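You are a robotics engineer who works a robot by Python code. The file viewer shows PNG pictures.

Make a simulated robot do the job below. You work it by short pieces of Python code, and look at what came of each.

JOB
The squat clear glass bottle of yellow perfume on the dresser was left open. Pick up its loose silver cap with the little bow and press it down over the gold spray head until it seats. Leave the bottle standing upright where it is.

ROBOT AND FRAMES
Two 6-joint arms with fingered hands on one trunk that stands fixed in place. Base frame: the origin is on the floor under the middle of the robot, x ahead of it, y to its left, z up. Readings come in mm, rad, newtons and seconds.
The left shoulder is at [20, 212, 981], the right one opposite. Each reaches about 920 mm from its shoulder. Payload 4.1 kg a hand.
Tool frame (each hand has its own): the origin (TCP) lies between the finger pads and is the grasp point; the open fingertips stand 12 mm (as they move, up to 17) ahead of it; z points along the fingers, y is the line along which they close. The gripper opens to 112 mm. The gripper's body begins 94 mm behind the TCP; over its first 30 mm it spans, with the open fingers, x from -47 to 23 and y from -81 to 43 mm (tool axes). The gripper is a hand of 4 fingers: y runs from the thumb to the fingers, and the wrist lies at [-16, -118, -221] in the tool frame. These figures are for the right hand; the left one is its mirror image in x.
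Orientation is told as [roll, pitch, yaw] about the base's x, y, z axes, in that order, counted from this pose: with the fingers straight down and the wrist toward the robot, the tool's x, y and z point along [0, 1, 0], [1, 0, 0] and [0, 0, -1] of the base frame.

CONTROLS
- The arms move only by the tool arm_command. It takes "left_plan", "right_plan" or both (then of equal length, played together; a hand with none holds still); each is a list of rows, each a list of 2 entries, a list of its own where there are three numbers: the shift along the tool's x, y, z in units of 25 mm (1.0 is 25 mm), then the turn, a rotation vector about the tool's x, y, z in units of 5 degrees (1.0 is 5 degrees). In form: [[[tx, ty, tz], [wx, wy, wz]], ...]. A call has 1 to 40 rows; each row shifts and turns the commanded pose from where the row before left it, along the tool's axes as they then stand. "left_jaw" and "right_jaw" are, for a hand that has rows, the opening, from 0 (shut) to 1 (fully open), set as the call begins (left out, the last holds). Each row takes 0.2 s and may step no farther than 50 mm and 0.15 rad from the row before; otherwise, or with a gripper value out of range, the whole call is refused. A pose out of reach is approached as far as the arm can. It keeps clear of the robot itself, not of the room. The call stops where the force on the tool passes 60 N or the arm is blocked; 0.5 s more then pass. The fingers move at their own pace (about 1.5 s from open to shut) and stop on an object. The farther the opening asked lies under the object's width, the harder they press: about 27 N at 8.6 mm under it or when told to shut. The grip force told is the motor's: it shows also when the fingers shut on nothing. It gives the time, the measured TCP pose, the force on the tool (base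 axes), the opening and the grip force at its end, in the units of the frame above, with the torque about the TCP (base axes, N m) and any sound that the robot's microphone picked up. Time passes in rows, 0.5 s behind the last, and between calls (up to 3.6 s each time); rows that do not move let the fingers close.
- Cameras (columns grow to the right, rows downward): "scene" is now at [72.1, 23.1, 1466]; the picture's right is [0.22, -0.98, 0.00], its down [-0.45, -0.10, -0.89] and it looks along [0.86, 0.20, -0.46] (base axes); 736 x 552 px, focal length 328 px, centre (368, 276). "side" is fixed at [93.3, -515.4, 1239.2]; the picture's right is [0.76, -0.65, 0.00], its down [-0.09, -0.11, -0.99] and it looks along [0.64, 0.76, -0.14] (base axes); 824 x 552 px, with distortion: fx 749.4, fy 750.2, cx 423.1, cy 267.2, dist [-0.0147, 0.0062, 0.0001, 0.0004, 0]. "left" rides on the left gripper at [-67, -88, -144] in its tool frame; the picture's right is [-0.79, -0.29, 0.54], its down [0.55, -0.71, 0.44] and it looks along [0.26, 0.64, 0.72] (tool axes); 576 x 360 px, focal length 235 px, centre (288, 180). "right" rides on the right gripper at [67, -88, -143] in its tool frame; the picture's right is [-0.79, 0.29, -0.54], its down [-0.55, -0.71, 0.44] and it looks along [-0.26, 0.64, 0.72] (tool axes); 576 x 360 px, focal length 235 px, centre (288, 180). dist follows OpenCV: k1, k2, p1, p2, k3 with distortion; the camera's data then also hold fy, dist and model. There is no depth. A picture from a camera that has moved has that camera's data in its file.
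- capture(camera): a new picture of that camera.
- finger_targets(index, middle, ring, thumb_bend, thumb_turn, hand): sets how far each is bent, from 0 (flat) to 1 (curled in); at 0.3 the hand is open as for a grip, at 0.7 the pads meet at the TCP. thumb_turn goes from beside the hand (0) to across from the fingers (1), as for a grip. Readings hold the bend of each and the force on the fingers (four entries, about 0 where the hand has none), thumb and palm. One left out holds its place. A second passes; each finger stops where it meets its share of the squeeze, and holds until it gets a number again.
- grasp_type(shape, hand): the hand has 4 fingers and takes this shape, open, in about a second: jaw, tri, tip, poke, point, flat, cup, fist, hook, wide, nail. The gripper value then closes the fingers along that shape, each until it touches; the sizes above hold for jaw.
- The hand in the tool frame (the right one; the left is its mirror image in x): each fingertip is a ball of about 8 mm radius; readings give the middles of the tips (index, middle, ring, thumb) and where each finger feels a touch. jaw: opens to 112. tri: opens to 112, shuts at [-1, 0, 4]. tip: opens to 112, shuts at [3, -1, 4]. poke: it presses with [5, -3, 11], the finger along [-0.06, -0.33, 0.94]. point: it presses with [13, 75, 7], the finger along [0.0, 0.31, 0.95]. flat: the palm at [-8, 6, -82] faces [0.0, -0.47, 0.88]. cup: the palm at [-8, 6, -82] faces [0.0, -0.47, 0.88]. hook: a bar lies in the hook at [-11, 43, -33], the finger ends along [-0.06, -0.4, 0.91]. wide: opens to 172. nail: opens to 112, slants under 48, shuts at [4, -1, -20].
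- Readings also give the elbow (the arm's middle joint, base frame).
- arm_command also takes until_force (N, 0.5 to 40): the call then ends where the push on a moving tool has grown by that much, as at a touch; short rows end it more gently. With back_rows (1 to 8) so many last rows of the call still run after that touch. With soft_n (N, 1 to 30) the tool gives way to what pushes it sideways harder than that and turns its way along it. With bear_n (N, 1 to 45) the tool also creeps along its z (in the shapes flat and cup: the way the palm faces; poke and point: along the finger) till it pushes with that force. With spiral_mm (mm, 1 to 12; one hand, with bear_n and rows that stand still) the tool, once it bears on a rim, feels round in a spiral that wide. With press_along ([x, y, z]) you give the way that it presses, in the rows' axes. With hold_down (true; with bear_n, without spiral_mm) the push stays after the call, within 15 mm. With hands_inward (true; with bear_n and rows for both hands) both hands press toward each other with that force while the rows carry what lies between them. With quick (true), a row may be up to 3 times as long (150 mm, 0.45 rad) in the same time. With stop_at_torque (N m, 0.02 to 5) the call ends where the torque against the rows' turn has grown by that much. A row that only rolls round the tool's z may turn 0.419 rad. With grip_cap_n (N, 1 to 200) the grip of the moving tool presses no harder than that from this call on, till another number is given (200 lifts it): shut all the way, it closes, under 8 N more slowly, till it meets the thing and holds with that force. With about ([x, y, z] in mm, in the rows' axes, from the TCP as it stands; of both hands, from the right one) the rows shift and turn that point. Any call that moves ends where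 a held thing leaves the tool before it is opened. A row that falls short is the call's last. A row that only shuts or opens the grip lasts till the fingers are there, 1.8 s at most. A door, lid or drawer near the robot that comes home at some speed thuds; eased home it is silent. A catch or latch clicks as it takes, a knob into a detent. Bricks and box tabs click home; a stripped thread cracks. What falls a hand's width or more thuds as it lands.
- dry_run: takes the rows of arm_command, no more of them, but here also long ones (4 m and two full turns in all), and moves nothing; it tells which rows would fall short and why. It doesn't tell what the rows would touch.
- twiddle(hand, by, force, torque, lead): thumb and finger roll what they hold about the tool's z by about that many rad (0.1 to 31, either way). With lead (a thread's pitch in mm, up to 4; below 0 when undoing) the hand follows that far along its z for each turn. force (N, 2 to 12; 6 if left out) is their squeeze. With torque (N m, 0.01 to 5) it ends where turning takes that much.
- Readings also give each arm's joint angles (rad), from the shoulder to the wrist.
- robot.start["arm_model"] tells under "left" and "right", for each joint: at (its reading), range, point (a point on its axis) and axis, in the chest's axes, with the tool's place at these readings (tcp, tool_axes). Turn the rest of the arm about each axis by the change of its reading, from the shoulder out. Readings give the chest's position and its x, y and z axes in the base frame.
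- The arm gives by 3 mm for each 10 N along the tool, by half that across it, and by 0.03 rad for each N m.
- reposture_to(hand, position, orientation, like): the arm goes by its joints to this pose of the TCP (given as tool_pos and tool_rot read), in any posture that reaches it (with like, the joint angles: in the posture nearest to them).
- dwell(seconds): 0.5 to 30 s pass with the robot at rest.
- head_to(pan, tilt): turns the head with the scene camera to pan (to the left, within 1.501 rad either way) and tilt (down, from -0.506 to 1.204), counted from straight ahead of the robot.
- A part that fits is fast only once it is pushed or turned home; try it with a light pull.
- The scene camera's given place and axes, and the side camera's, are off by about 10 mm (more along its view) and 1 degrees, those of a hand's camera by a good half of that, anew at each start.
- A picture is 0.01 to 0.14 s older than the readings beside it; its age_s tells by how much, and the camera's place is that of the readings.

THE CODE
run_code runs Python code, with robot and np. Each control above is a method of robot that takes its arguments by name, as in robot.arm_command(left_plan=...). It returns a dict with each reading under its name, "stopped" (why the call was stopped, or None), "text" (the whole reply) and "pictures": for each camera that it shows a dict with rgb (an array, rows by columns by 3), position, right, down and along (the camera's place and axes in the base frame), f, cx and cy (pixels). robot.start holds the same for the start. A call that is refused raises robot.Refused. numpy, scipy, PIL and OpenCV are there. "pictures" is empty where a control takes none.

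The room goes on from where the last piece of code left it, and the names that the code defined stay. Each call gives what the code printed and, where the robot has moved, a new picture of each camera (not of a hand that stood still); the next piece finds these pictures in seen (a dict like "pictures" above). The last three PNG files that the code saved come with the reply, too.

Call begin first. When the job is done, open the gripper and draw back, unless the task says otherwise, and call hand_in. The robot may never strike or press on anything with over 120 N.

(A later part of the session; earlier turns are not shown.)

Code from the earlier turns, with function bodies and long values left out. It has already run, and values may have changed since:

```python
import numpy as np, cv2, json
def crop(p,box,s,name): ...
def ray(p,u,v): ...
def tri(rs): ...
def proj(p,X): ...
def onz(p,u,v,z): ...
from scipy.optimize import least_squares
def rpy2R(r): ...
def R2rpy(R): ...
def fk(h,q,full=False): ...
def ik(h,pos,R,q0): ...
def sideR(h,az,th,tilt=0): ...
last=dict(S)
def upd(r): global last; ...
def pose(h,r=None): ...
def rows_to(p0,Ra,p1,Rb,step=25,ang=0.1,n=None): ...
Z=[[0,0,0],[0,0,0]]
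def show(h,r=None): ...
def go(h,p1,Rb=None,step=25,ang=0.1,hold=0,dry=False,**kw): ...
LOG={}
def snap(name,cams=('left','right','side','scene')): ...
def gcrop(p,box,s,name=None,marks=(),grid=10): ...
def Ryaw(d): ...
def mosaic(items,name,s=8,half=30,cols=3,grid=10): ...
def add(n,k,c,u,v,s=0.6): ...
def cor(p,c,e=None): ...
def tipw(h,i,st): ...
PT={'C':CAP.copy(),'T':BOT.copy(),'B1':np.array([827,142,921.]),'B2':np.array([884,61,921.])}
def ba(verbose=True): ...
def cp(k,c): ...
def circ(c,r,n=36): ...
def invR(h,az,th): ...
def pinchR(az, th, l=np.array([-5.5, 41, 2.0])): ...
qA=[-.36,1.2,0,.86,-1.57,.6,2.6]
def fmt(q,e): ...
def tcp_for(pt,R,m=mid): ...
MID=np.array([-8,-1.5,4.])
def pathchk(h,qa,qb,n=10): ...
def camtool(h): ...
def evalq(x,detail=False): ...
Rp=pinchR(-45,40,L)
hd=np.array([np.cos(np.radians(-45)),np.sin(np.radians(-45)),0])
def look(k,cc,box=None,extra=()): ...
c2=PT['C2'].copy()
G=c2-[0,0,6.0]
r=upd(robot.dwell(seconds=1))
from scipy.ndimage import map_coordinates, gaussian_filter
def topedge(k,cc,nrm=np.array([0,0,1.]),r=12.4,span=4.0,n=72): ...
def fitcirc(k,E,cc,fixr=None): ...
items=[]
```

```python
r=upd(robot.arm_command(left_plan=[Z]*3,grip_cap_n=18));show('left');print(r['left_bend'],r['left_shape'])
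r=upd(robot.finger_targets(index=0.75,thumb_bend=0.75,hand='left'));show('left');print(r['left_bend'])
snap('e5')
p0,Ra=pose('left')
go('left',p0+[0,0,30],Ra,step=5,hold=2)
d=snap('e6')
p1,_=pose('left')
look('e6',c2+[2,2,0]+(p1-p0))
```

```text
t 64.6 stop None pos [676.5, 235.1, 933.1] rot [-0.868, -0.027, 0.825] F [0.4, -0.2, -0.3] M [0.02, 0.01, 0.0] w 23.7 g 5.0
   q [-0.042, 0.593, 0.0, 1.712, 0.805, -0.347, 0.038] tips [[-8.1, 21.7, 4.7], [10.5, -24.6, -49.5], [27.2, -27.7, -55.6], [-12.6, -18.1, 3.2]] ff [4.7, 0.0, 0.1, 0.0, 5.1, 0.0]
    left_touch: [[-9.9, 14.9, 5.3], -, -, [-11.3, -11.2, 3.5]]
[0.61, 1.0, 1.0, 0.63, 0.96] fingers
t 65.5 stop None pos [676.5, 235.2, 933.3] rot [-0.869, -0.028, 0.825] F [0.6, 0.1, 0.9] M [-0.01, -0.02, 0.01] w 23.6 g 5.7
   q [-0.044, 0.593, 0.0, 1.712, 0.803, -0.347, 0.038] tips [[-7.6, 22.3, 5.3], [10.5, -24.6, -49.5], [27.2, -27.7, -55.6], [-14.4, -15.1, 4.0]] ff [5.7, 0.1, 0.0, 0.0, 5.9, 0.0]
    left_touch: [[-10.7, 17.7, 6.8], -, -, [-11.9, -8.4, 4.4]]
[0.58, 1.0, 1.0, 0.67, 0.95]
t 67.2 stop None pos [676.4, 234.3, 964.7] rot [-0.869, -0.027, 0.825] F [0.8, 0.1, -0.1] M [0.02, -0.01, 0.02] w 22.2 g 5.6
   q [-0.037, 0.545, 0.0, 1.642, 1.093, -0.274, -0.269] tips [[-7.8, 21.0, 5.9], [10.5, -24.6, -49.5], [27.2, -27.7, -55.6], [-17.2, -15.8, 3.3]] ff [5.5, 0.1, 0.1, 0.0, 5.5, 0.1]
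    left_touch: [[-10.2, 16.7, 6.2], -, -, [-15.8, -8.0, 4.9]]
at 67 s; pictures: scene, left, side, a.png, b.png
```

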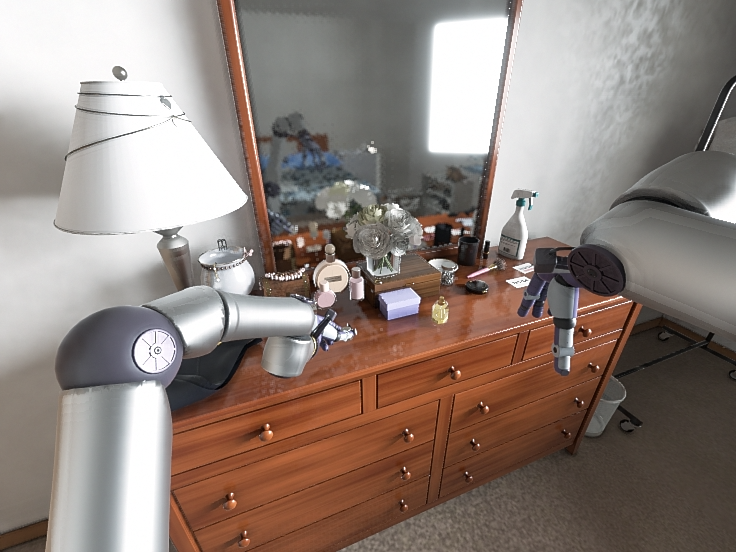

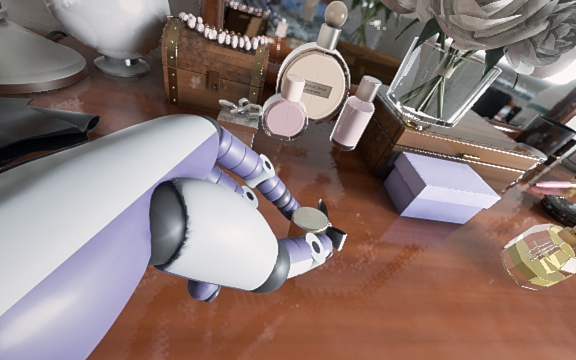

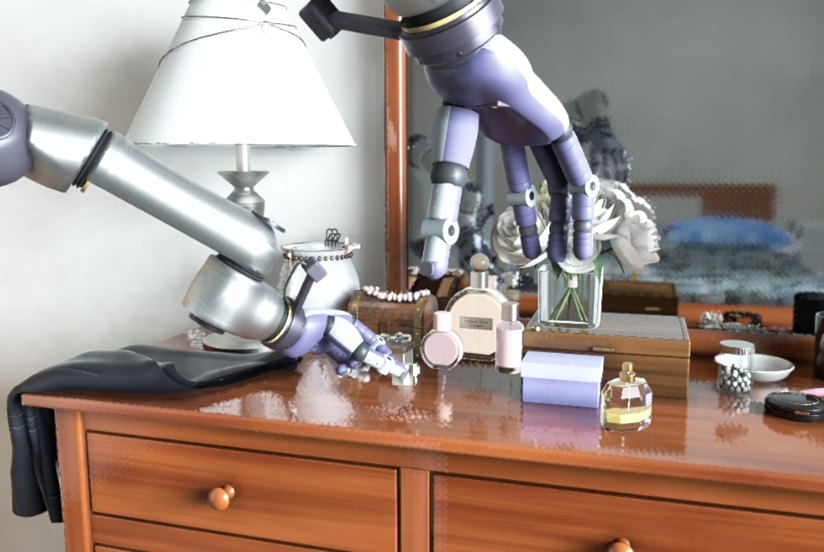

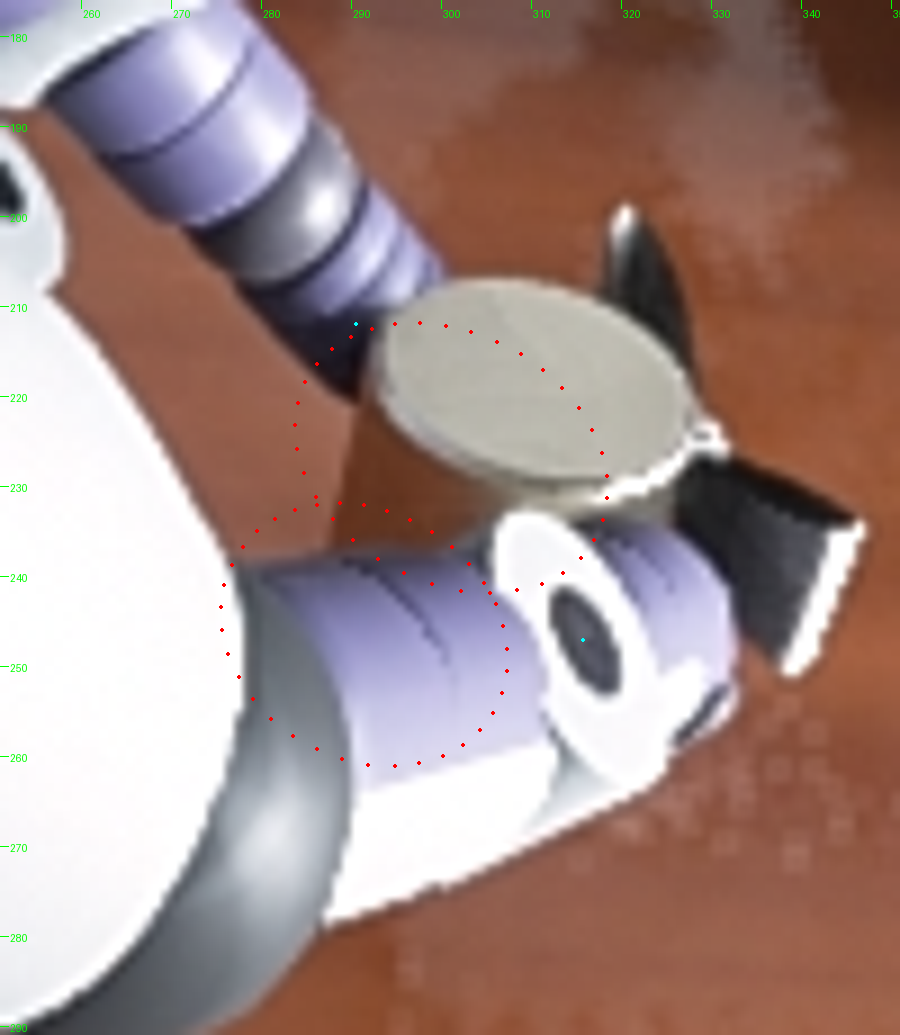

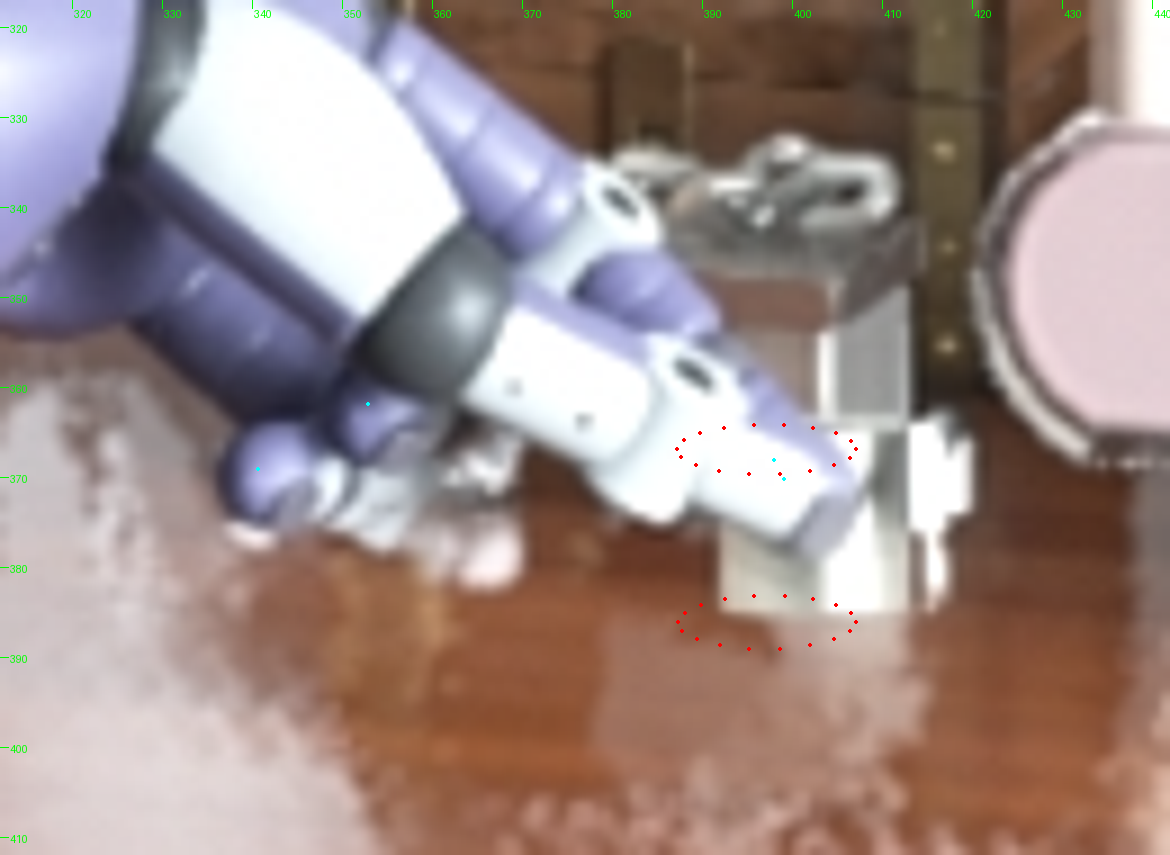

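```python
p0,Ra=pose('left')
go('left',[p0[0],p0[1],931.5],Ra,step=4,until_force=1.5)
snap('e7',('left','side'))
r=upd(robot.finger_targets(index=0.55,thumb_bend=0.55,hand='left'));show('left');print(r['left_bend'])
d=snap('e8');look('e8',c2+[4,-2,0])
```

```text
t 69.8 stop stopped in row 9 (left hand): the force on the tool changed by as much as was asked; the commanded pose now lies on the row's line, as far along as the tool got pos [676.0, 235.1, 931.3] rot [-0.869, -0.028, 0.825] F [0.4, -0.1, 1.3] M [0.01, 0.0, -0.03] w 22.2 g 5.4
   q [-0.044, 0.597, 0.0, 1.716, 0.789, -0.353, 0.052] tips [[-7.8, 21.0, 5.9], [10.5, -24.6, -49.5], [27.2, -27.7, -55.6], [-18.5, -15.3, 4.0]] ff [5.4, 0.1, 0.0, 0.0, 5.6, 0.0]
    left_touch: [[-10.0, 16.1, 6.6], -, -, [-16.7, -7.5, 5.4]]
t 70.9 stop None pos [676.0, 235.0, 930.9] rot [-0.869, -0.027, 0.825] F [-0.5, 0.1, 0.2] M [0.01, 0.01, 0.02] w 45.2 g 0.1
   q [-0.044, 0.597, 0.0, 1.714, 0.791, -0.353, 0.051] tips [[-8.9, 29.6, 4.0], [10.5, -24.6, -49.5], [27.2, -27.7, -55.6], [-8.8, -30.9, 3.7]] ff [0.0, 0.1, 0.1, 0.1, 0.1, 0.1]
[0.55, 1.0, 1.0, 0.55, 0.96]
at 71 s; pictures: scene, left, side, a.png, b.png
```

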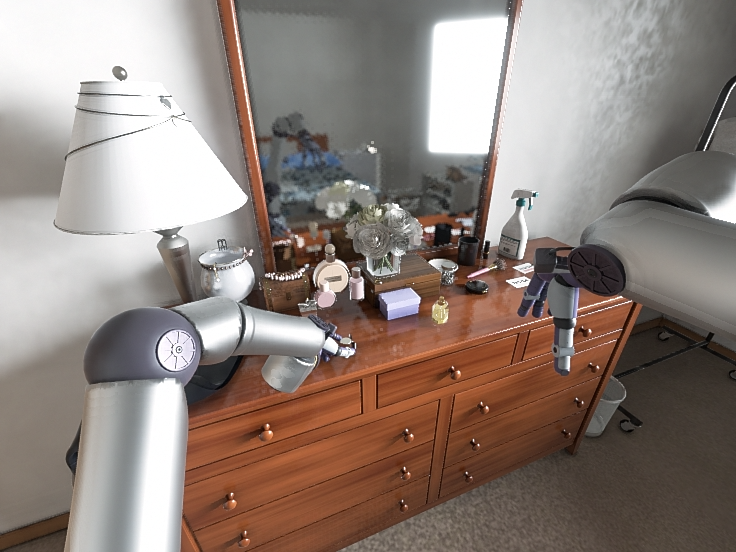

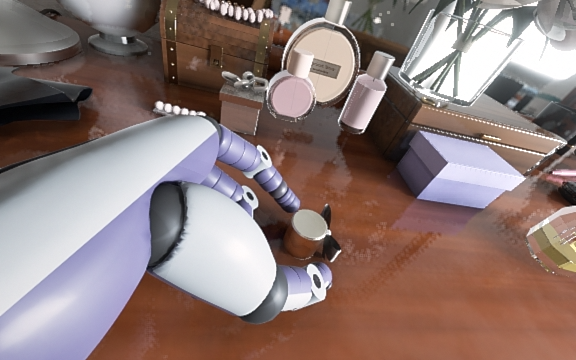

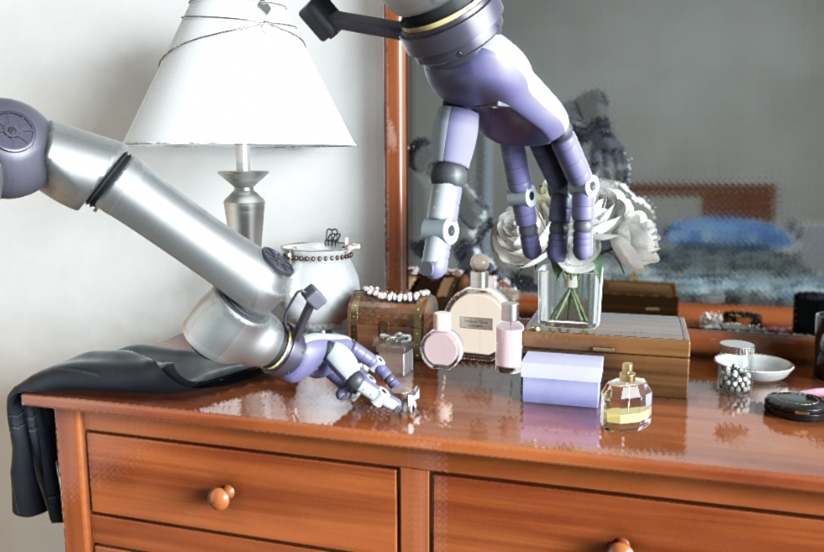

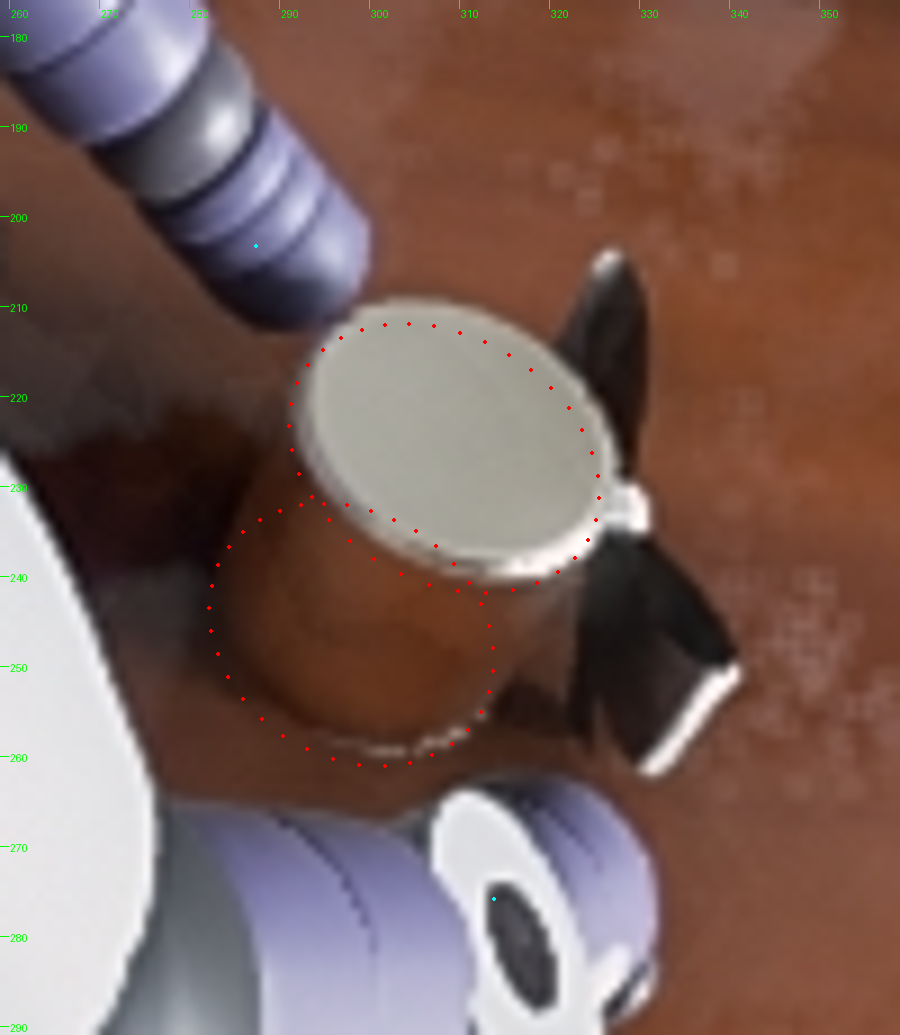

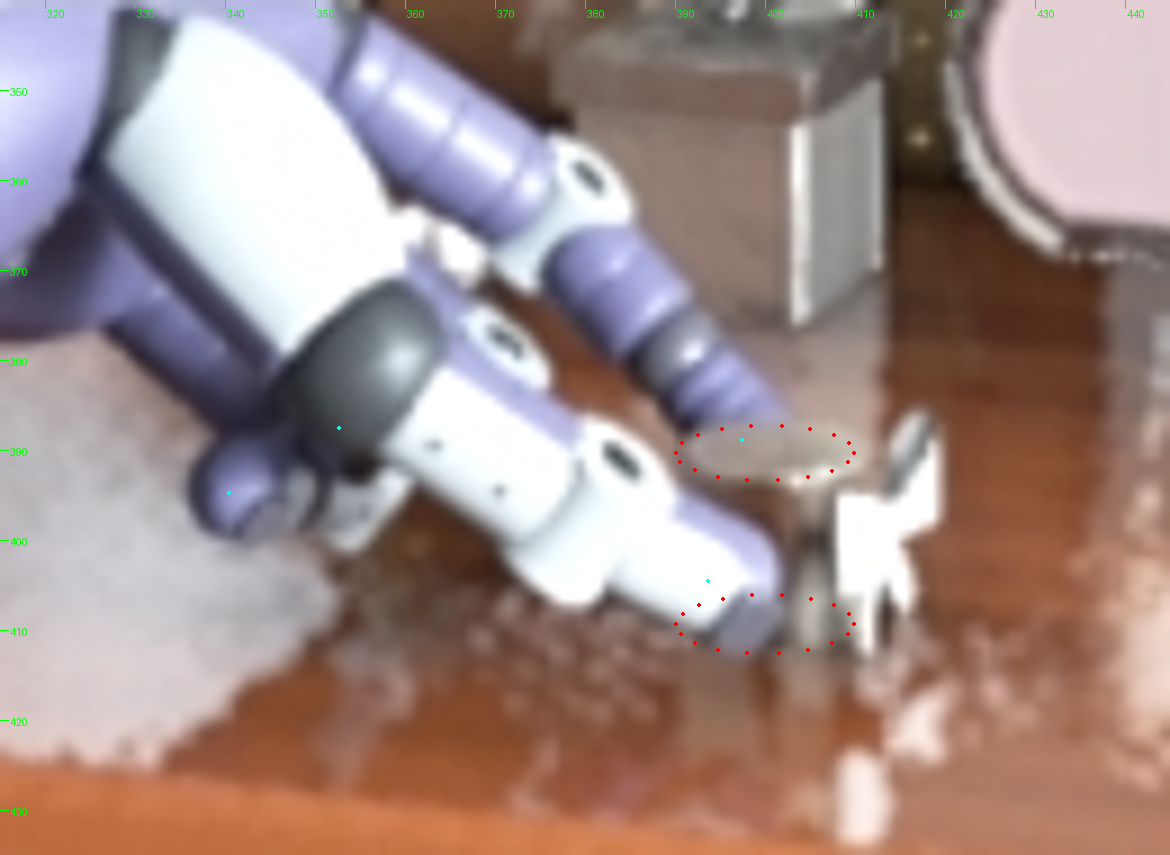

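```python
add('C3','e8','left',309.4,224.6);add('C3','e8','side',400.6,390.2,0.8)
add('C2','e3','left',304.0,230.6)
PT['C3']=c2+[5,-2,0]
ba(1.5)
c3=onz(cp('e8','left'),309.4,224.6,PT['C2'][2]);print(c3)
a=onz(cp('e8','left'),326.8,204.3,944.4);b=onz(cp('e8','left'),341,250.5,944.4);print(np.degrees(np.arctan2(*(a-b)[[1,0]]))-90,(a+b)/2-c3)
p0,Ra=pose('left')
go('left',p0+[0,0,25]-8*hd,Ra,step=6)
r=upd(robot.grasp_type(shape='tip',hand='left'));show('left')
r=upd(robot.arm_command(left_plan=[Z]*5,left_jaw=0.42,grip_cap_n=10));show('left');print(r['left_shape'],r['left_bend'])
L=np.array([-3.6,38,1.3]);MID=np.array([-3.5,-3.0,4.2])
for th in (35,36.5,38):
    for az in (-45,-50):
        R=pinchR(az,th,L)
        print('A',th,az,'above',fmt(*ik('left',tcp_for(PT['T']+[0,0,25],R,MID),R,qA)),' seated',fmt(*ik('left',tcp_for(PT['T']+[0,0,-3],R,MID),R,qA)),'ring',(R@(np.array([41,25,-28])-MID))[2].round(1))
```

```text
left [-2.791 -5.12   7.744] [ 0.167  0.346 -0.365]
right [ 4.273  1.134 -3.169] [-0.344  0.294  0.17 ]
side [-0.019 -6.492 -1.648] [-0.208  0.308 -0.132]
scene [ -3.235   0.148 -15.461] [-0.004 -0.012  0.652]
B1 [834.39  142.136 918.173] [1.037 0.737 1.036]
B2 [888.846  58.537 918.208] [1.367 0.775 1.034]
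C [684.163 231.528 943.013] [0.41  0.355 0.793]
C2 [683.128 228.119 942.829] [0.519 0.526 0.552]
C3 [688.803 226.214 943.105] [1.173 0.64  1.161]
T [859.297  -3.547 998.249] [0.898 0.475 0.972]
(('left', 0), 'a2', 'left') [0.741 2.966]
(('left', 0), 'a1', 'left') [1.026 2.759]
[689.147 226.212 942.829]
-53.73932867327989 [ 10.464 -15.007   1.571]
t 72.3 stop None pos [671.4, 238.4, 956.4] rot [-0.868, -0.028, 0.825] F [0.4, 0.2, -0.2] M [0.0, -0.02, -0.02] w 44.1 g 0.0
   q [-0.035, 0.541, 0.0, 1.686, 0.974, -0.293, -0.147] tips [[-8.9, 29.6, 4.0], [10.5, -24.6, -49.5], [27.2, -27.7, -55.6], [-8.8, -30.9, 3.7]] ff [0.0, 0.0, 0.0, 0.1, 0.0, 0.1]
t 73.2 stop None pos [671.4, 238.2, 956.3] rot [-0.868, -0.027, 0.825] F [-0.2, -0.5, 0.1] M [0.0, 0.02, 0.02] w 106.0 g 0.0
   q [-0.035, 0.541, 0.0, 1.686, 0.974, -0.291, -0.147] tips [[-11.8, 60.4, 3.7], [11.0, -15.2, -35.4], [27.2, -21.2, -44.7], [-1.5, -59.1, 3.9]] ff [0.0, 0.1, 0.0, 0.0, 0.0, 0.0]
t 75.5 stop None pos [671.4, 238.2, 956.3] rot [-0.869, -0.027, 0.825] F [-0.3, 0.8, -0.2] M [0.0, -0.01, 0.02] w 46.3 g 0.0
   q [-0.035, 0.541, 0.0, 1.686, 0.974, -0.291, -0.147] tips [[-9.5, 29.5, 4.4], [11.0, -15.2, -35.4], [27.2, -21.2, -44.7], [0.1, -33.5, 3.3]] ff [0.0, 0.0, 0.0, 0.1, 0.0, 0.0]
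tip [0.54, 0.91, 0.94, 0.52, 1.0]
A 35 -45 above [-0.37  1.19  0.73 -1.24  0.54  2.3 ] ok  seated [-0.34  1.18  0.86 -1.43  0.48  2.51] ok ring -19.5
A 35 -50 above [-0.35  1.19  0.71 -1.1   0.47  2.12] ok  seated [-0.32  1.17  0.86 -1.35  0.4   2.38] ok ring -19.5
A 36.5 -45 above [-0.38  1.24  0.61 -1.11  0.6   2.15] ok  seated [-0.35  1.2   0.79 -1.32  0.52  2.38] ok ring -18.1
A 36.5 -50 above [-0.37  1.24  0.58 -0.97  0.55  1.96] ok  seated [-0.33  1.2   0.79 -1.22  0.44  2.23] ok ring -18.1
A 38 -45 above [-0.4   1.31  0.43 -0.98  0.68  1.98] X1.3  seated [-0.36  1.24  0.7  -1.21  0.57  2.25] ok ring -16.7
A 38 -50 above [-0.38  1.3   0.42 -0.86  0.63  1.81] X1.6  seated [-0.35  1.23  0.69 -1.1   0.5   2.09] ok ring -16.7
at 76 s; pictures: scene, left, side
```

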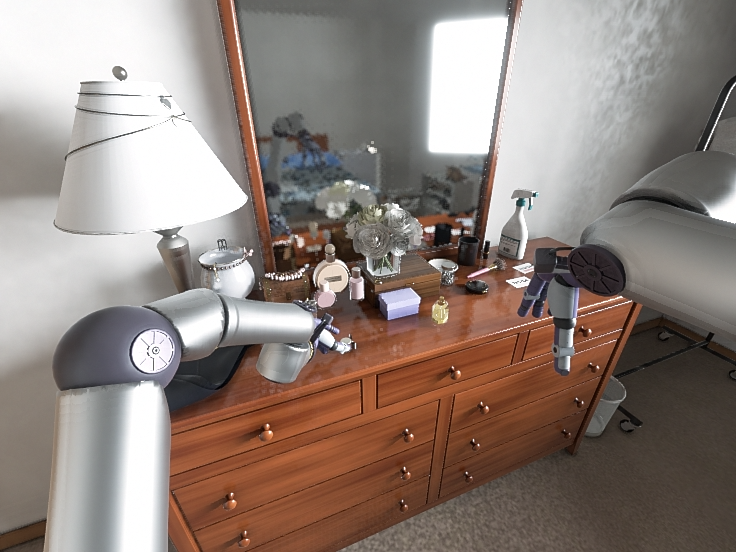

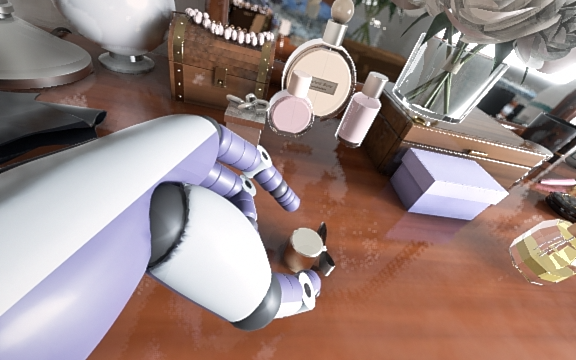

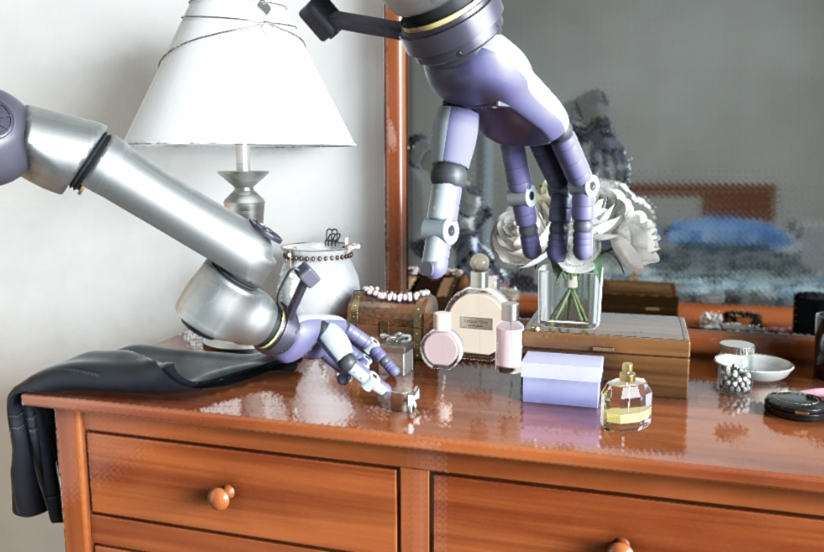

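```python
d=snap('f0');print(proj(cp('f0','left'),c3))
MID=np.array([-3.0,-2.5,4.3])
Rp=pinchR(-50,36.5,L);c3=np.array([688.9,226.3,943.0]);G=c3-[0,0,6.3]
go('left',tcp_for(G+[0,0,18],Rp,MID),Rp,step=5,ang=.03)
go('left',tcp_for(G,Rp,MID),Rp,step=2.5,until_force=2,hold=1)
d=snap('f1');look('f1',c3)
p0,Ra=pose('left');print(Ra.T@(G-p0),tipw('left',0,last),tipw('left',3,last))
```

```text
[308.328 242.147]
t 76.6 stop None pos [688.0, 234.1, 955.3] rot [-0.938, 0.055, 0.784] F [0.1, -0.2, -1.1] M [-0.01, 0.02, -0.01] w 46.3 g 0.0
   q [-0.002, 0.578, 0.0, 1.609, 0.915, -0.161, -0.038] tips [[-9.5, 29.5, 4.4], [11.0, -15.2, -35.4], [27.2, -21.2, -44.7], [0.1, -33.5, 3.3]] ff [0.1, 0.0, 0.1, 0.1, 0.0, 0.1]
t 78.8 stop None pos [686.1, 231.1, 937.4] rot [-0.93, 0.054, 0.778] F [-0.1, -1.0, -0.5] M [0.02, 0.01, -0.01] w 46.3 g 0.1
   q [-0.016, 0.606, 0.0, 1.665, 0.686, -0.222, 0.197] tips [[-9.5, 29.5, 4.4], [11.0, -15.2, -35.4], [27.2, -21.2, -44.7], [0.1, -33.5, 3.3]] ff [0.0, 0.0, 0.1, 0.0, 0.0, 0.0]
[-2.599 -1.335  4.778] [713.736 245.405 940.785] [664.008 205.703 937.158]
at 79 s; pictures: scene, left, side, a.png, b.png
```

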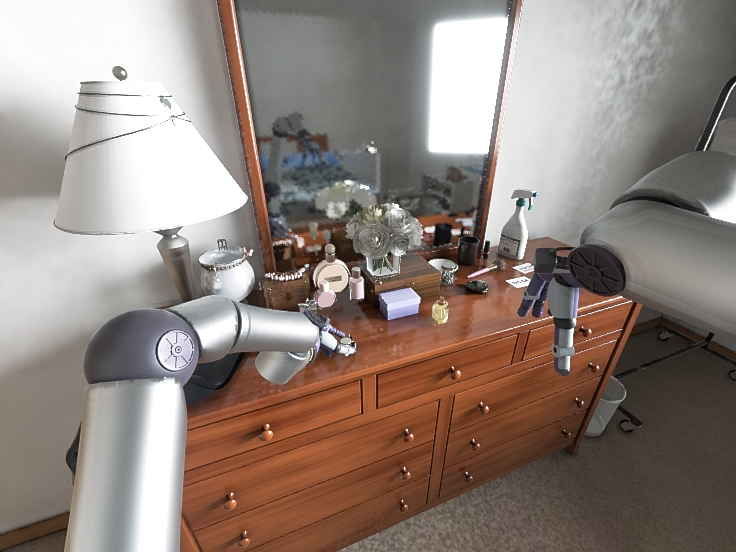

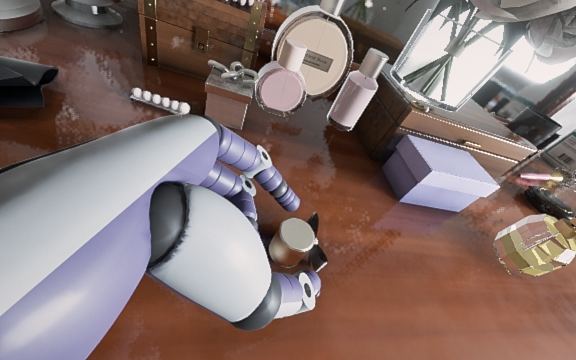

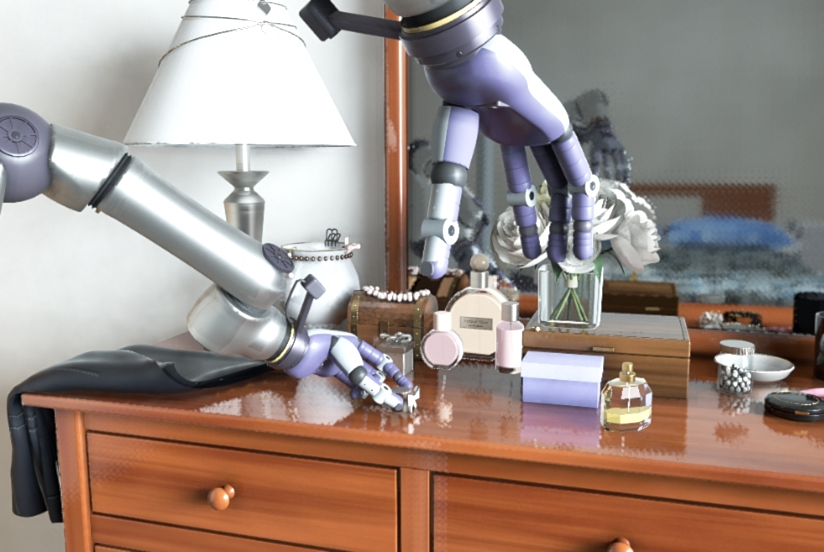

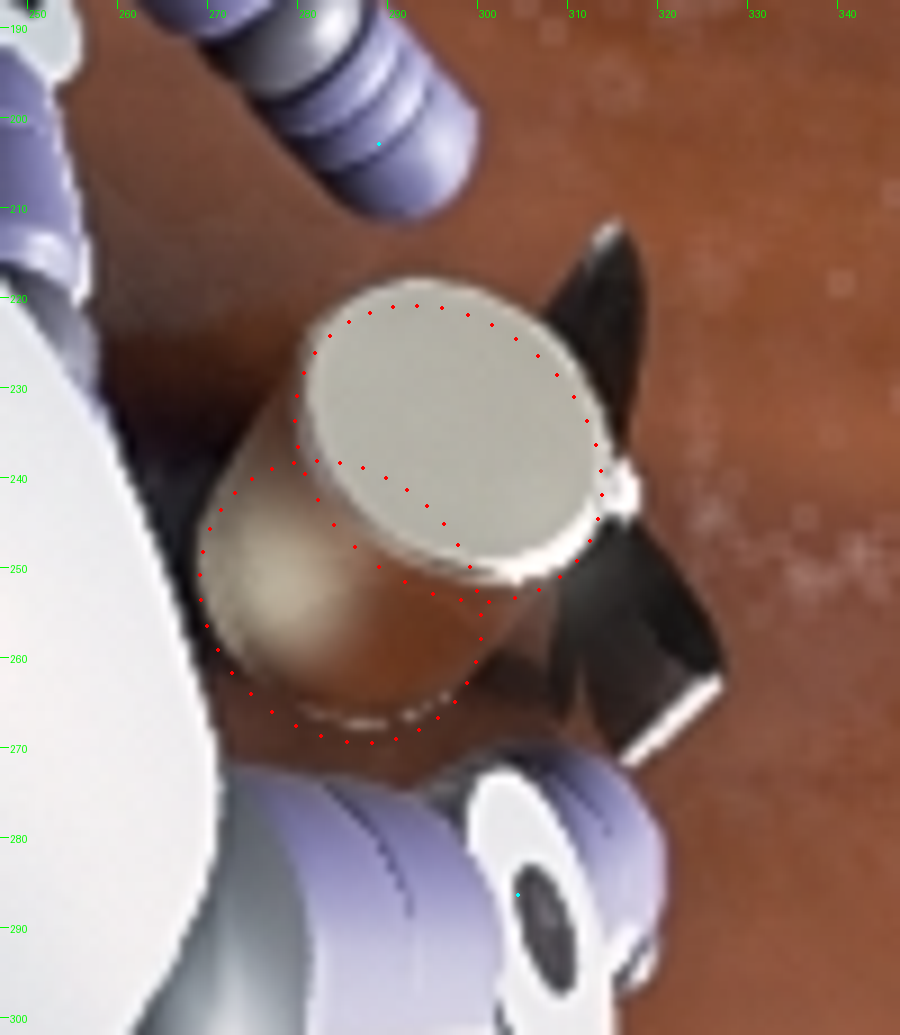

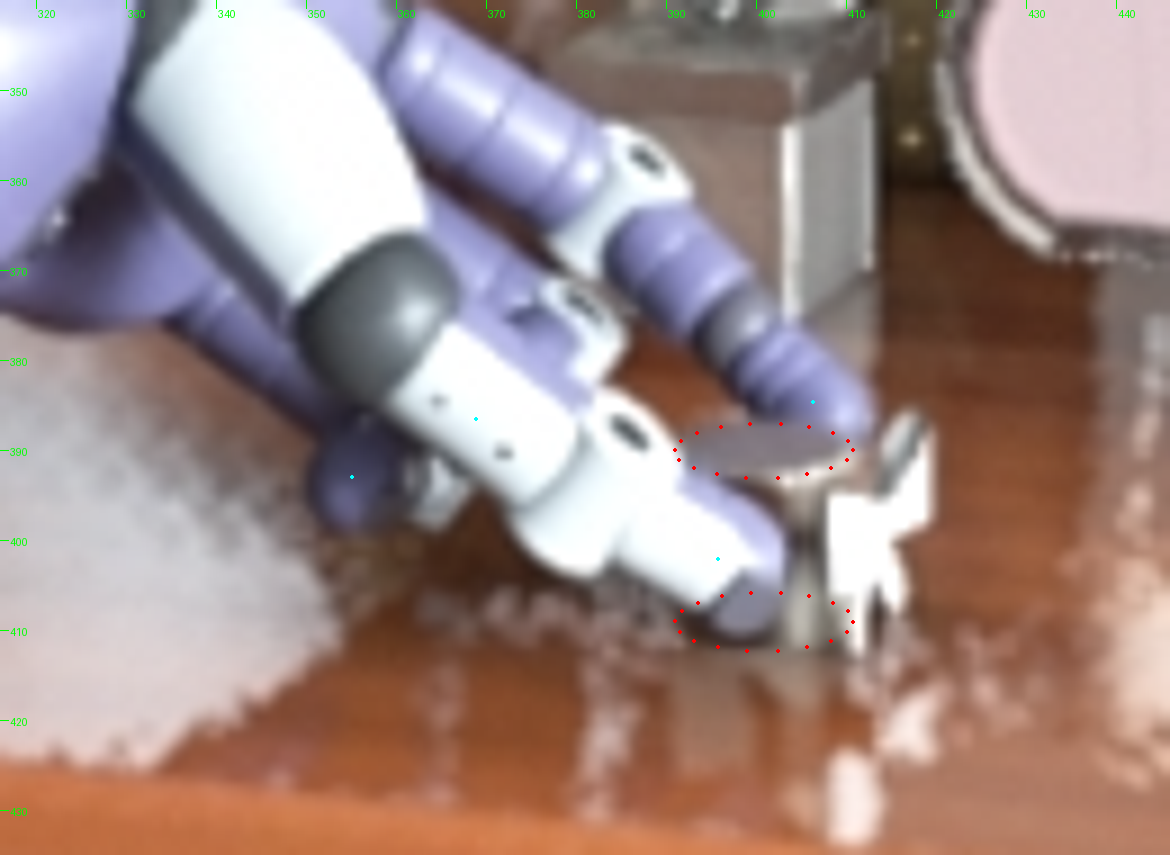

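```python
def shift(dv,n=1,hold=1,**kw):
    p0,Ra=pose('left');row=[(Ra.T@np.array(dv,float)/n/25).tolist(),[0,0,0]]
    r=upd(robot.arm_command(left_plan=[row]*n+[Z]*hold,**kw));show('left');return r
p0,Ra=pose('left')
shift(2.2*Ra[:,1]+[0,0,-1.3],n=2,until_force=2)
snap('f2',('left','side'))
r=upd(robot.arm_command(left_plan=[Z]*10,left_jaw=0.0,grip_cap_n=7));show('left')
d=snap('f3');look('f3',c3)
print(tipw('left',0,last),tipw('left',3,last))
mosaic([(LOG[k]['left'],(300,242)) for k in ('f2','f3')],'c.png',s=9,half=38,cols=2)
```

```text
t 79.5 stop None pos [687.3, 232.7, 935.1] rot [-0.928, 0.053, 0.776] F [-0.2, 0.0, -0.3] M [0.01, 0.0, 0.01] w 46.3 g 0.1
   q [-0.012, 0.609, 0.0, 1.663, 0.668, -0.222, 0.211] tips [[-9.5, 29.5, 4.4], [11.0, -15.2, -35.4], [27.2, -21.2, -44.7], [0.1, -33.5, 3.3]] ff [0.0, 0.0, 0.0, 0.0, 0.0, 0.0]
t 82.7 stop None pos [687.2, 232.7, 935.2] rot [-0.928, 0.056, 0.779] F [-0.4, -0.4, 0.9] M [0.01, 0.02, 0.02] w 21.1 g 7.5
   q [-0.012, 0.609, 0.0, 1.663, 0.67, -0.222, 0.209] tips [[-7.5, 15.4, 4.9], [11.0, -20.1, -55.4], [27.5, -23.2, -63.1], [0.8, -22.2, 2.7]] ff [6.9, 0.0, 0.0, 0.0, 7.7, 0.1]
    left_touch: [[-7.5, 9.7, 3.6], -, -, [-0.1, -16.5, 2.7]]
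[704.178 237.633 937.399] [672.518 215.842 934.187]
at 83 s; pictures: scene, left, side, a.png, b.png, c.png
```

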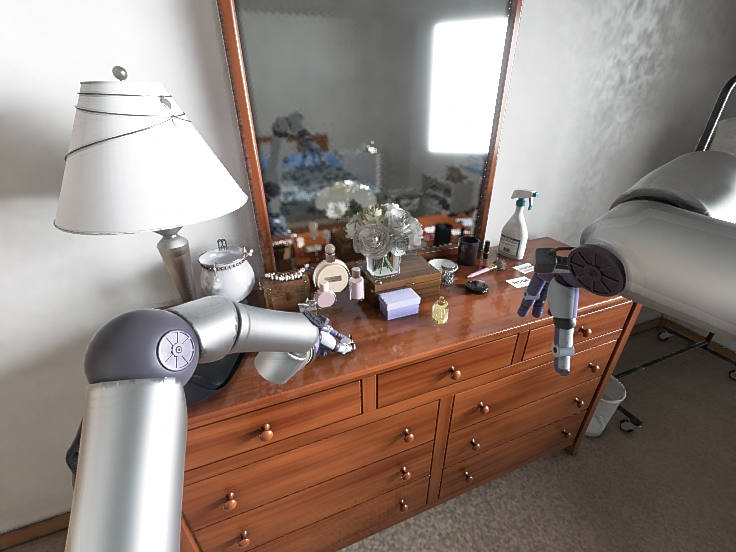

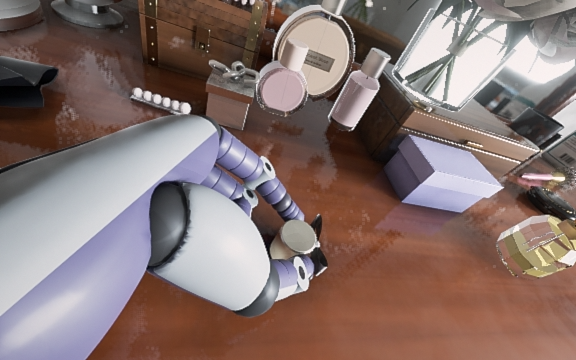

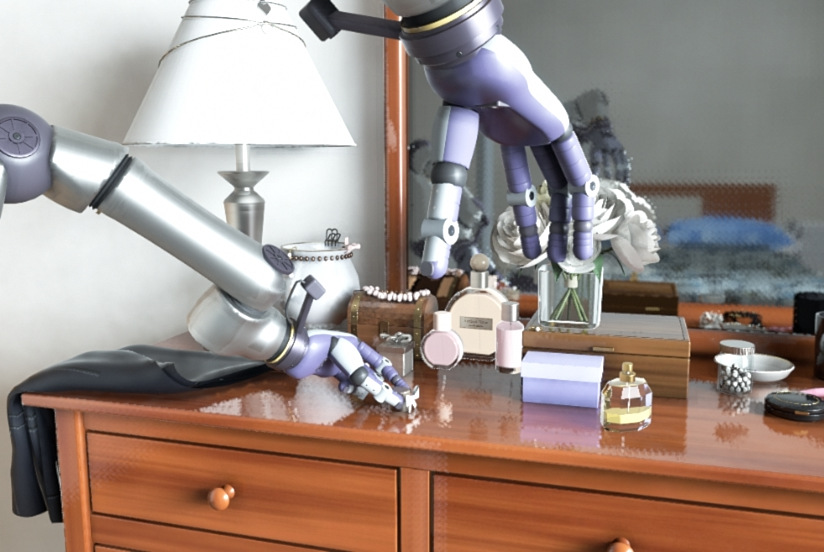

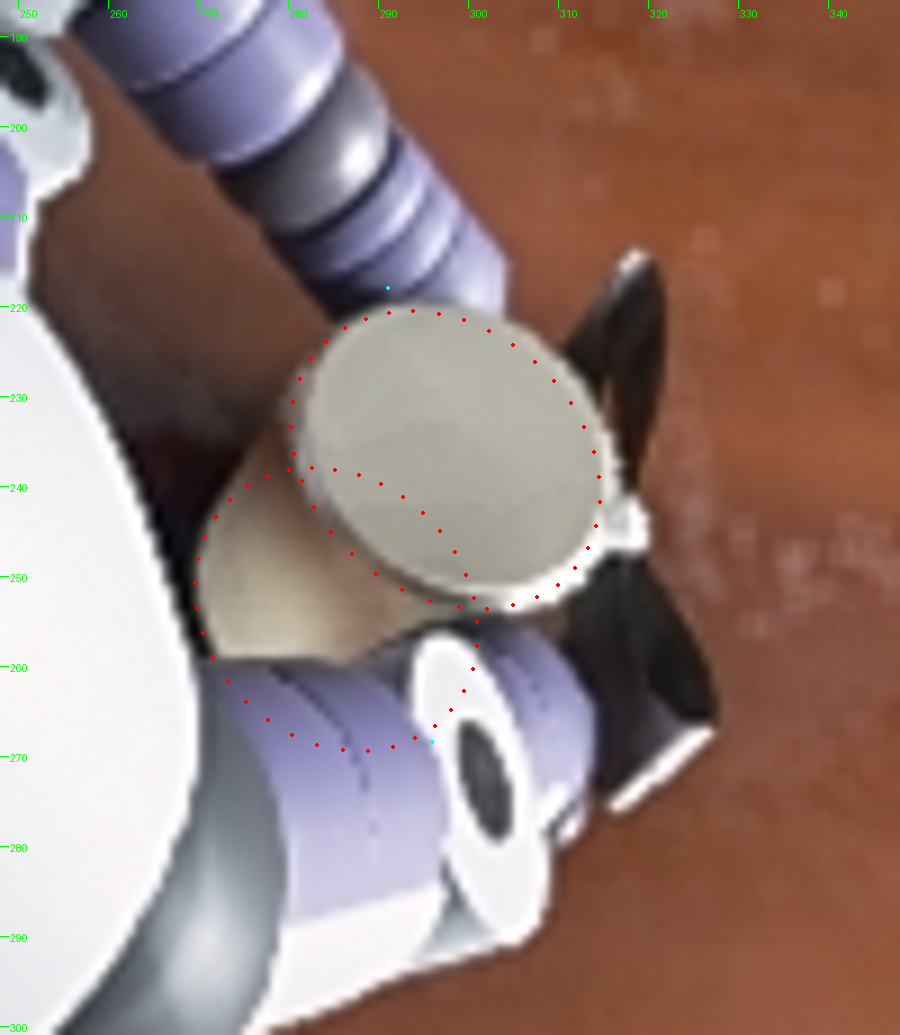

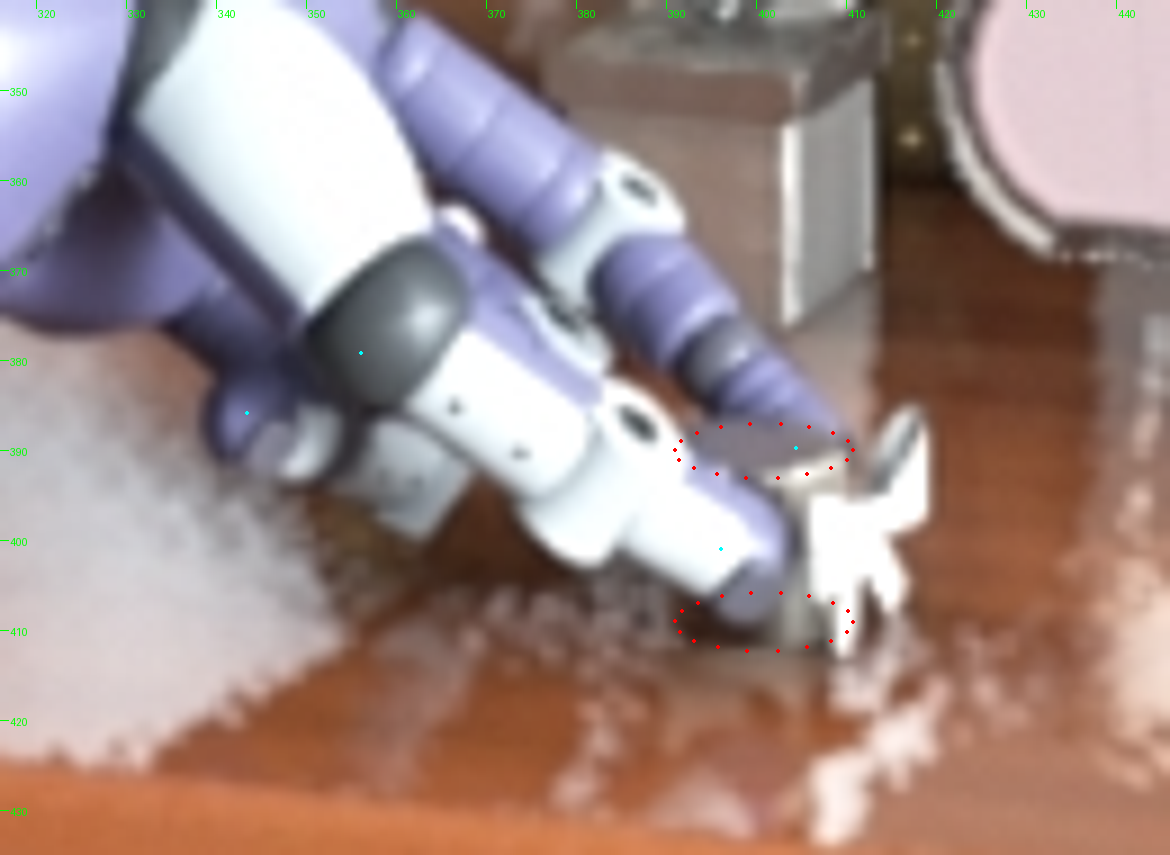

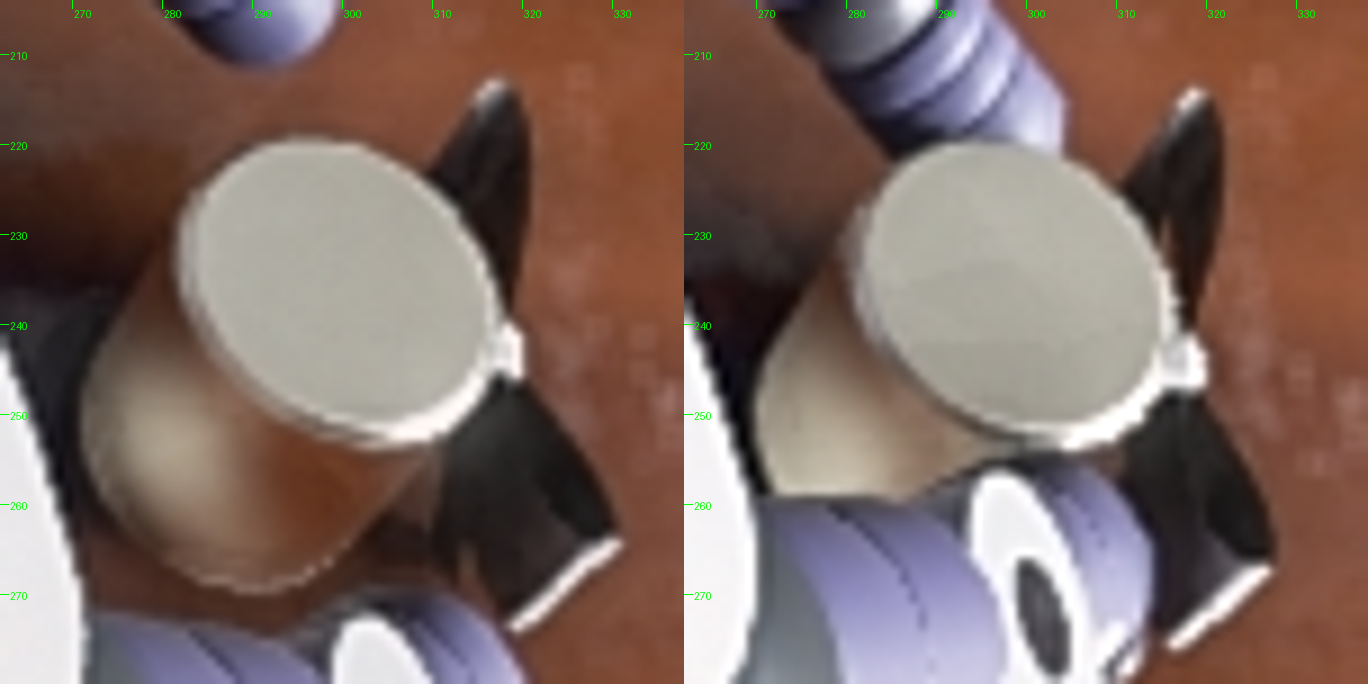

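```python
shift([0,0,30],n=6,hold=2)
snap('f4',('left','side'))
r=upd(robot.dwell(seconds=5));show('left')
snap('f5',('left','side'))
mosaic([(LOG[k]['left'],(300,242)) for k in ('f3','f4','f5')],'a.png',s=7,half=36,cols=3)
mosaic([(LOG[k]['side'],(400,378)) for k in ('f4','f5')],'b.png',s=12,half=26,cols=2)
```

```text
t 84.4 stop None pos [687.9, 232.7, 965.8] rot [-0.933, 0.051, 0.781] F [-0.8, 0.3, -1.4] M [0.01, 0.0, 0.03] w 20.4 g 7.4
   q [0.033, 0.564, 0.0, 1.555, 1.283, -0.101, -0.436] tips [[-7.5, 15.4, 4.9], [11.0, -20.1, -55.4], [27.5, -23.2, -63.1], [0.6, -20.9, 3.3]] ff [7.0, 0.0, 0.0, 0.0, 7.9, 0.0]
    left_touch: [[-6.5, 11.4, 4.7], -, -, [0.2, -16.3, 3.5]]
t 89.4 stop None pos [687.8, 232.6, 965.7] rot [-0.933, 0.053, 0.778] F [-0.5, 0.1, 0.0] M [-0.04, -0.02, -0.02] w 20.4 g 6.9
   q [0.033, 0.564, 0.0, 1.555, 1.279, -0.099, -0.433] tips [[-6.5, 14.4, 5.0], [11.0, -20.1, -55.4], [27.5, -23.2, -63.1], [0.3, -21.5, 2.1]] ff [6.9, 0.0, 0.1, 0.0, 7.8, 0.1]
    left_touch: [[-7.5, 9.6, 4.5], -, -, [-0.3, -17.1, 4.3]]
at 89 s; pictures: scene, left, side, a.png, b.png
```

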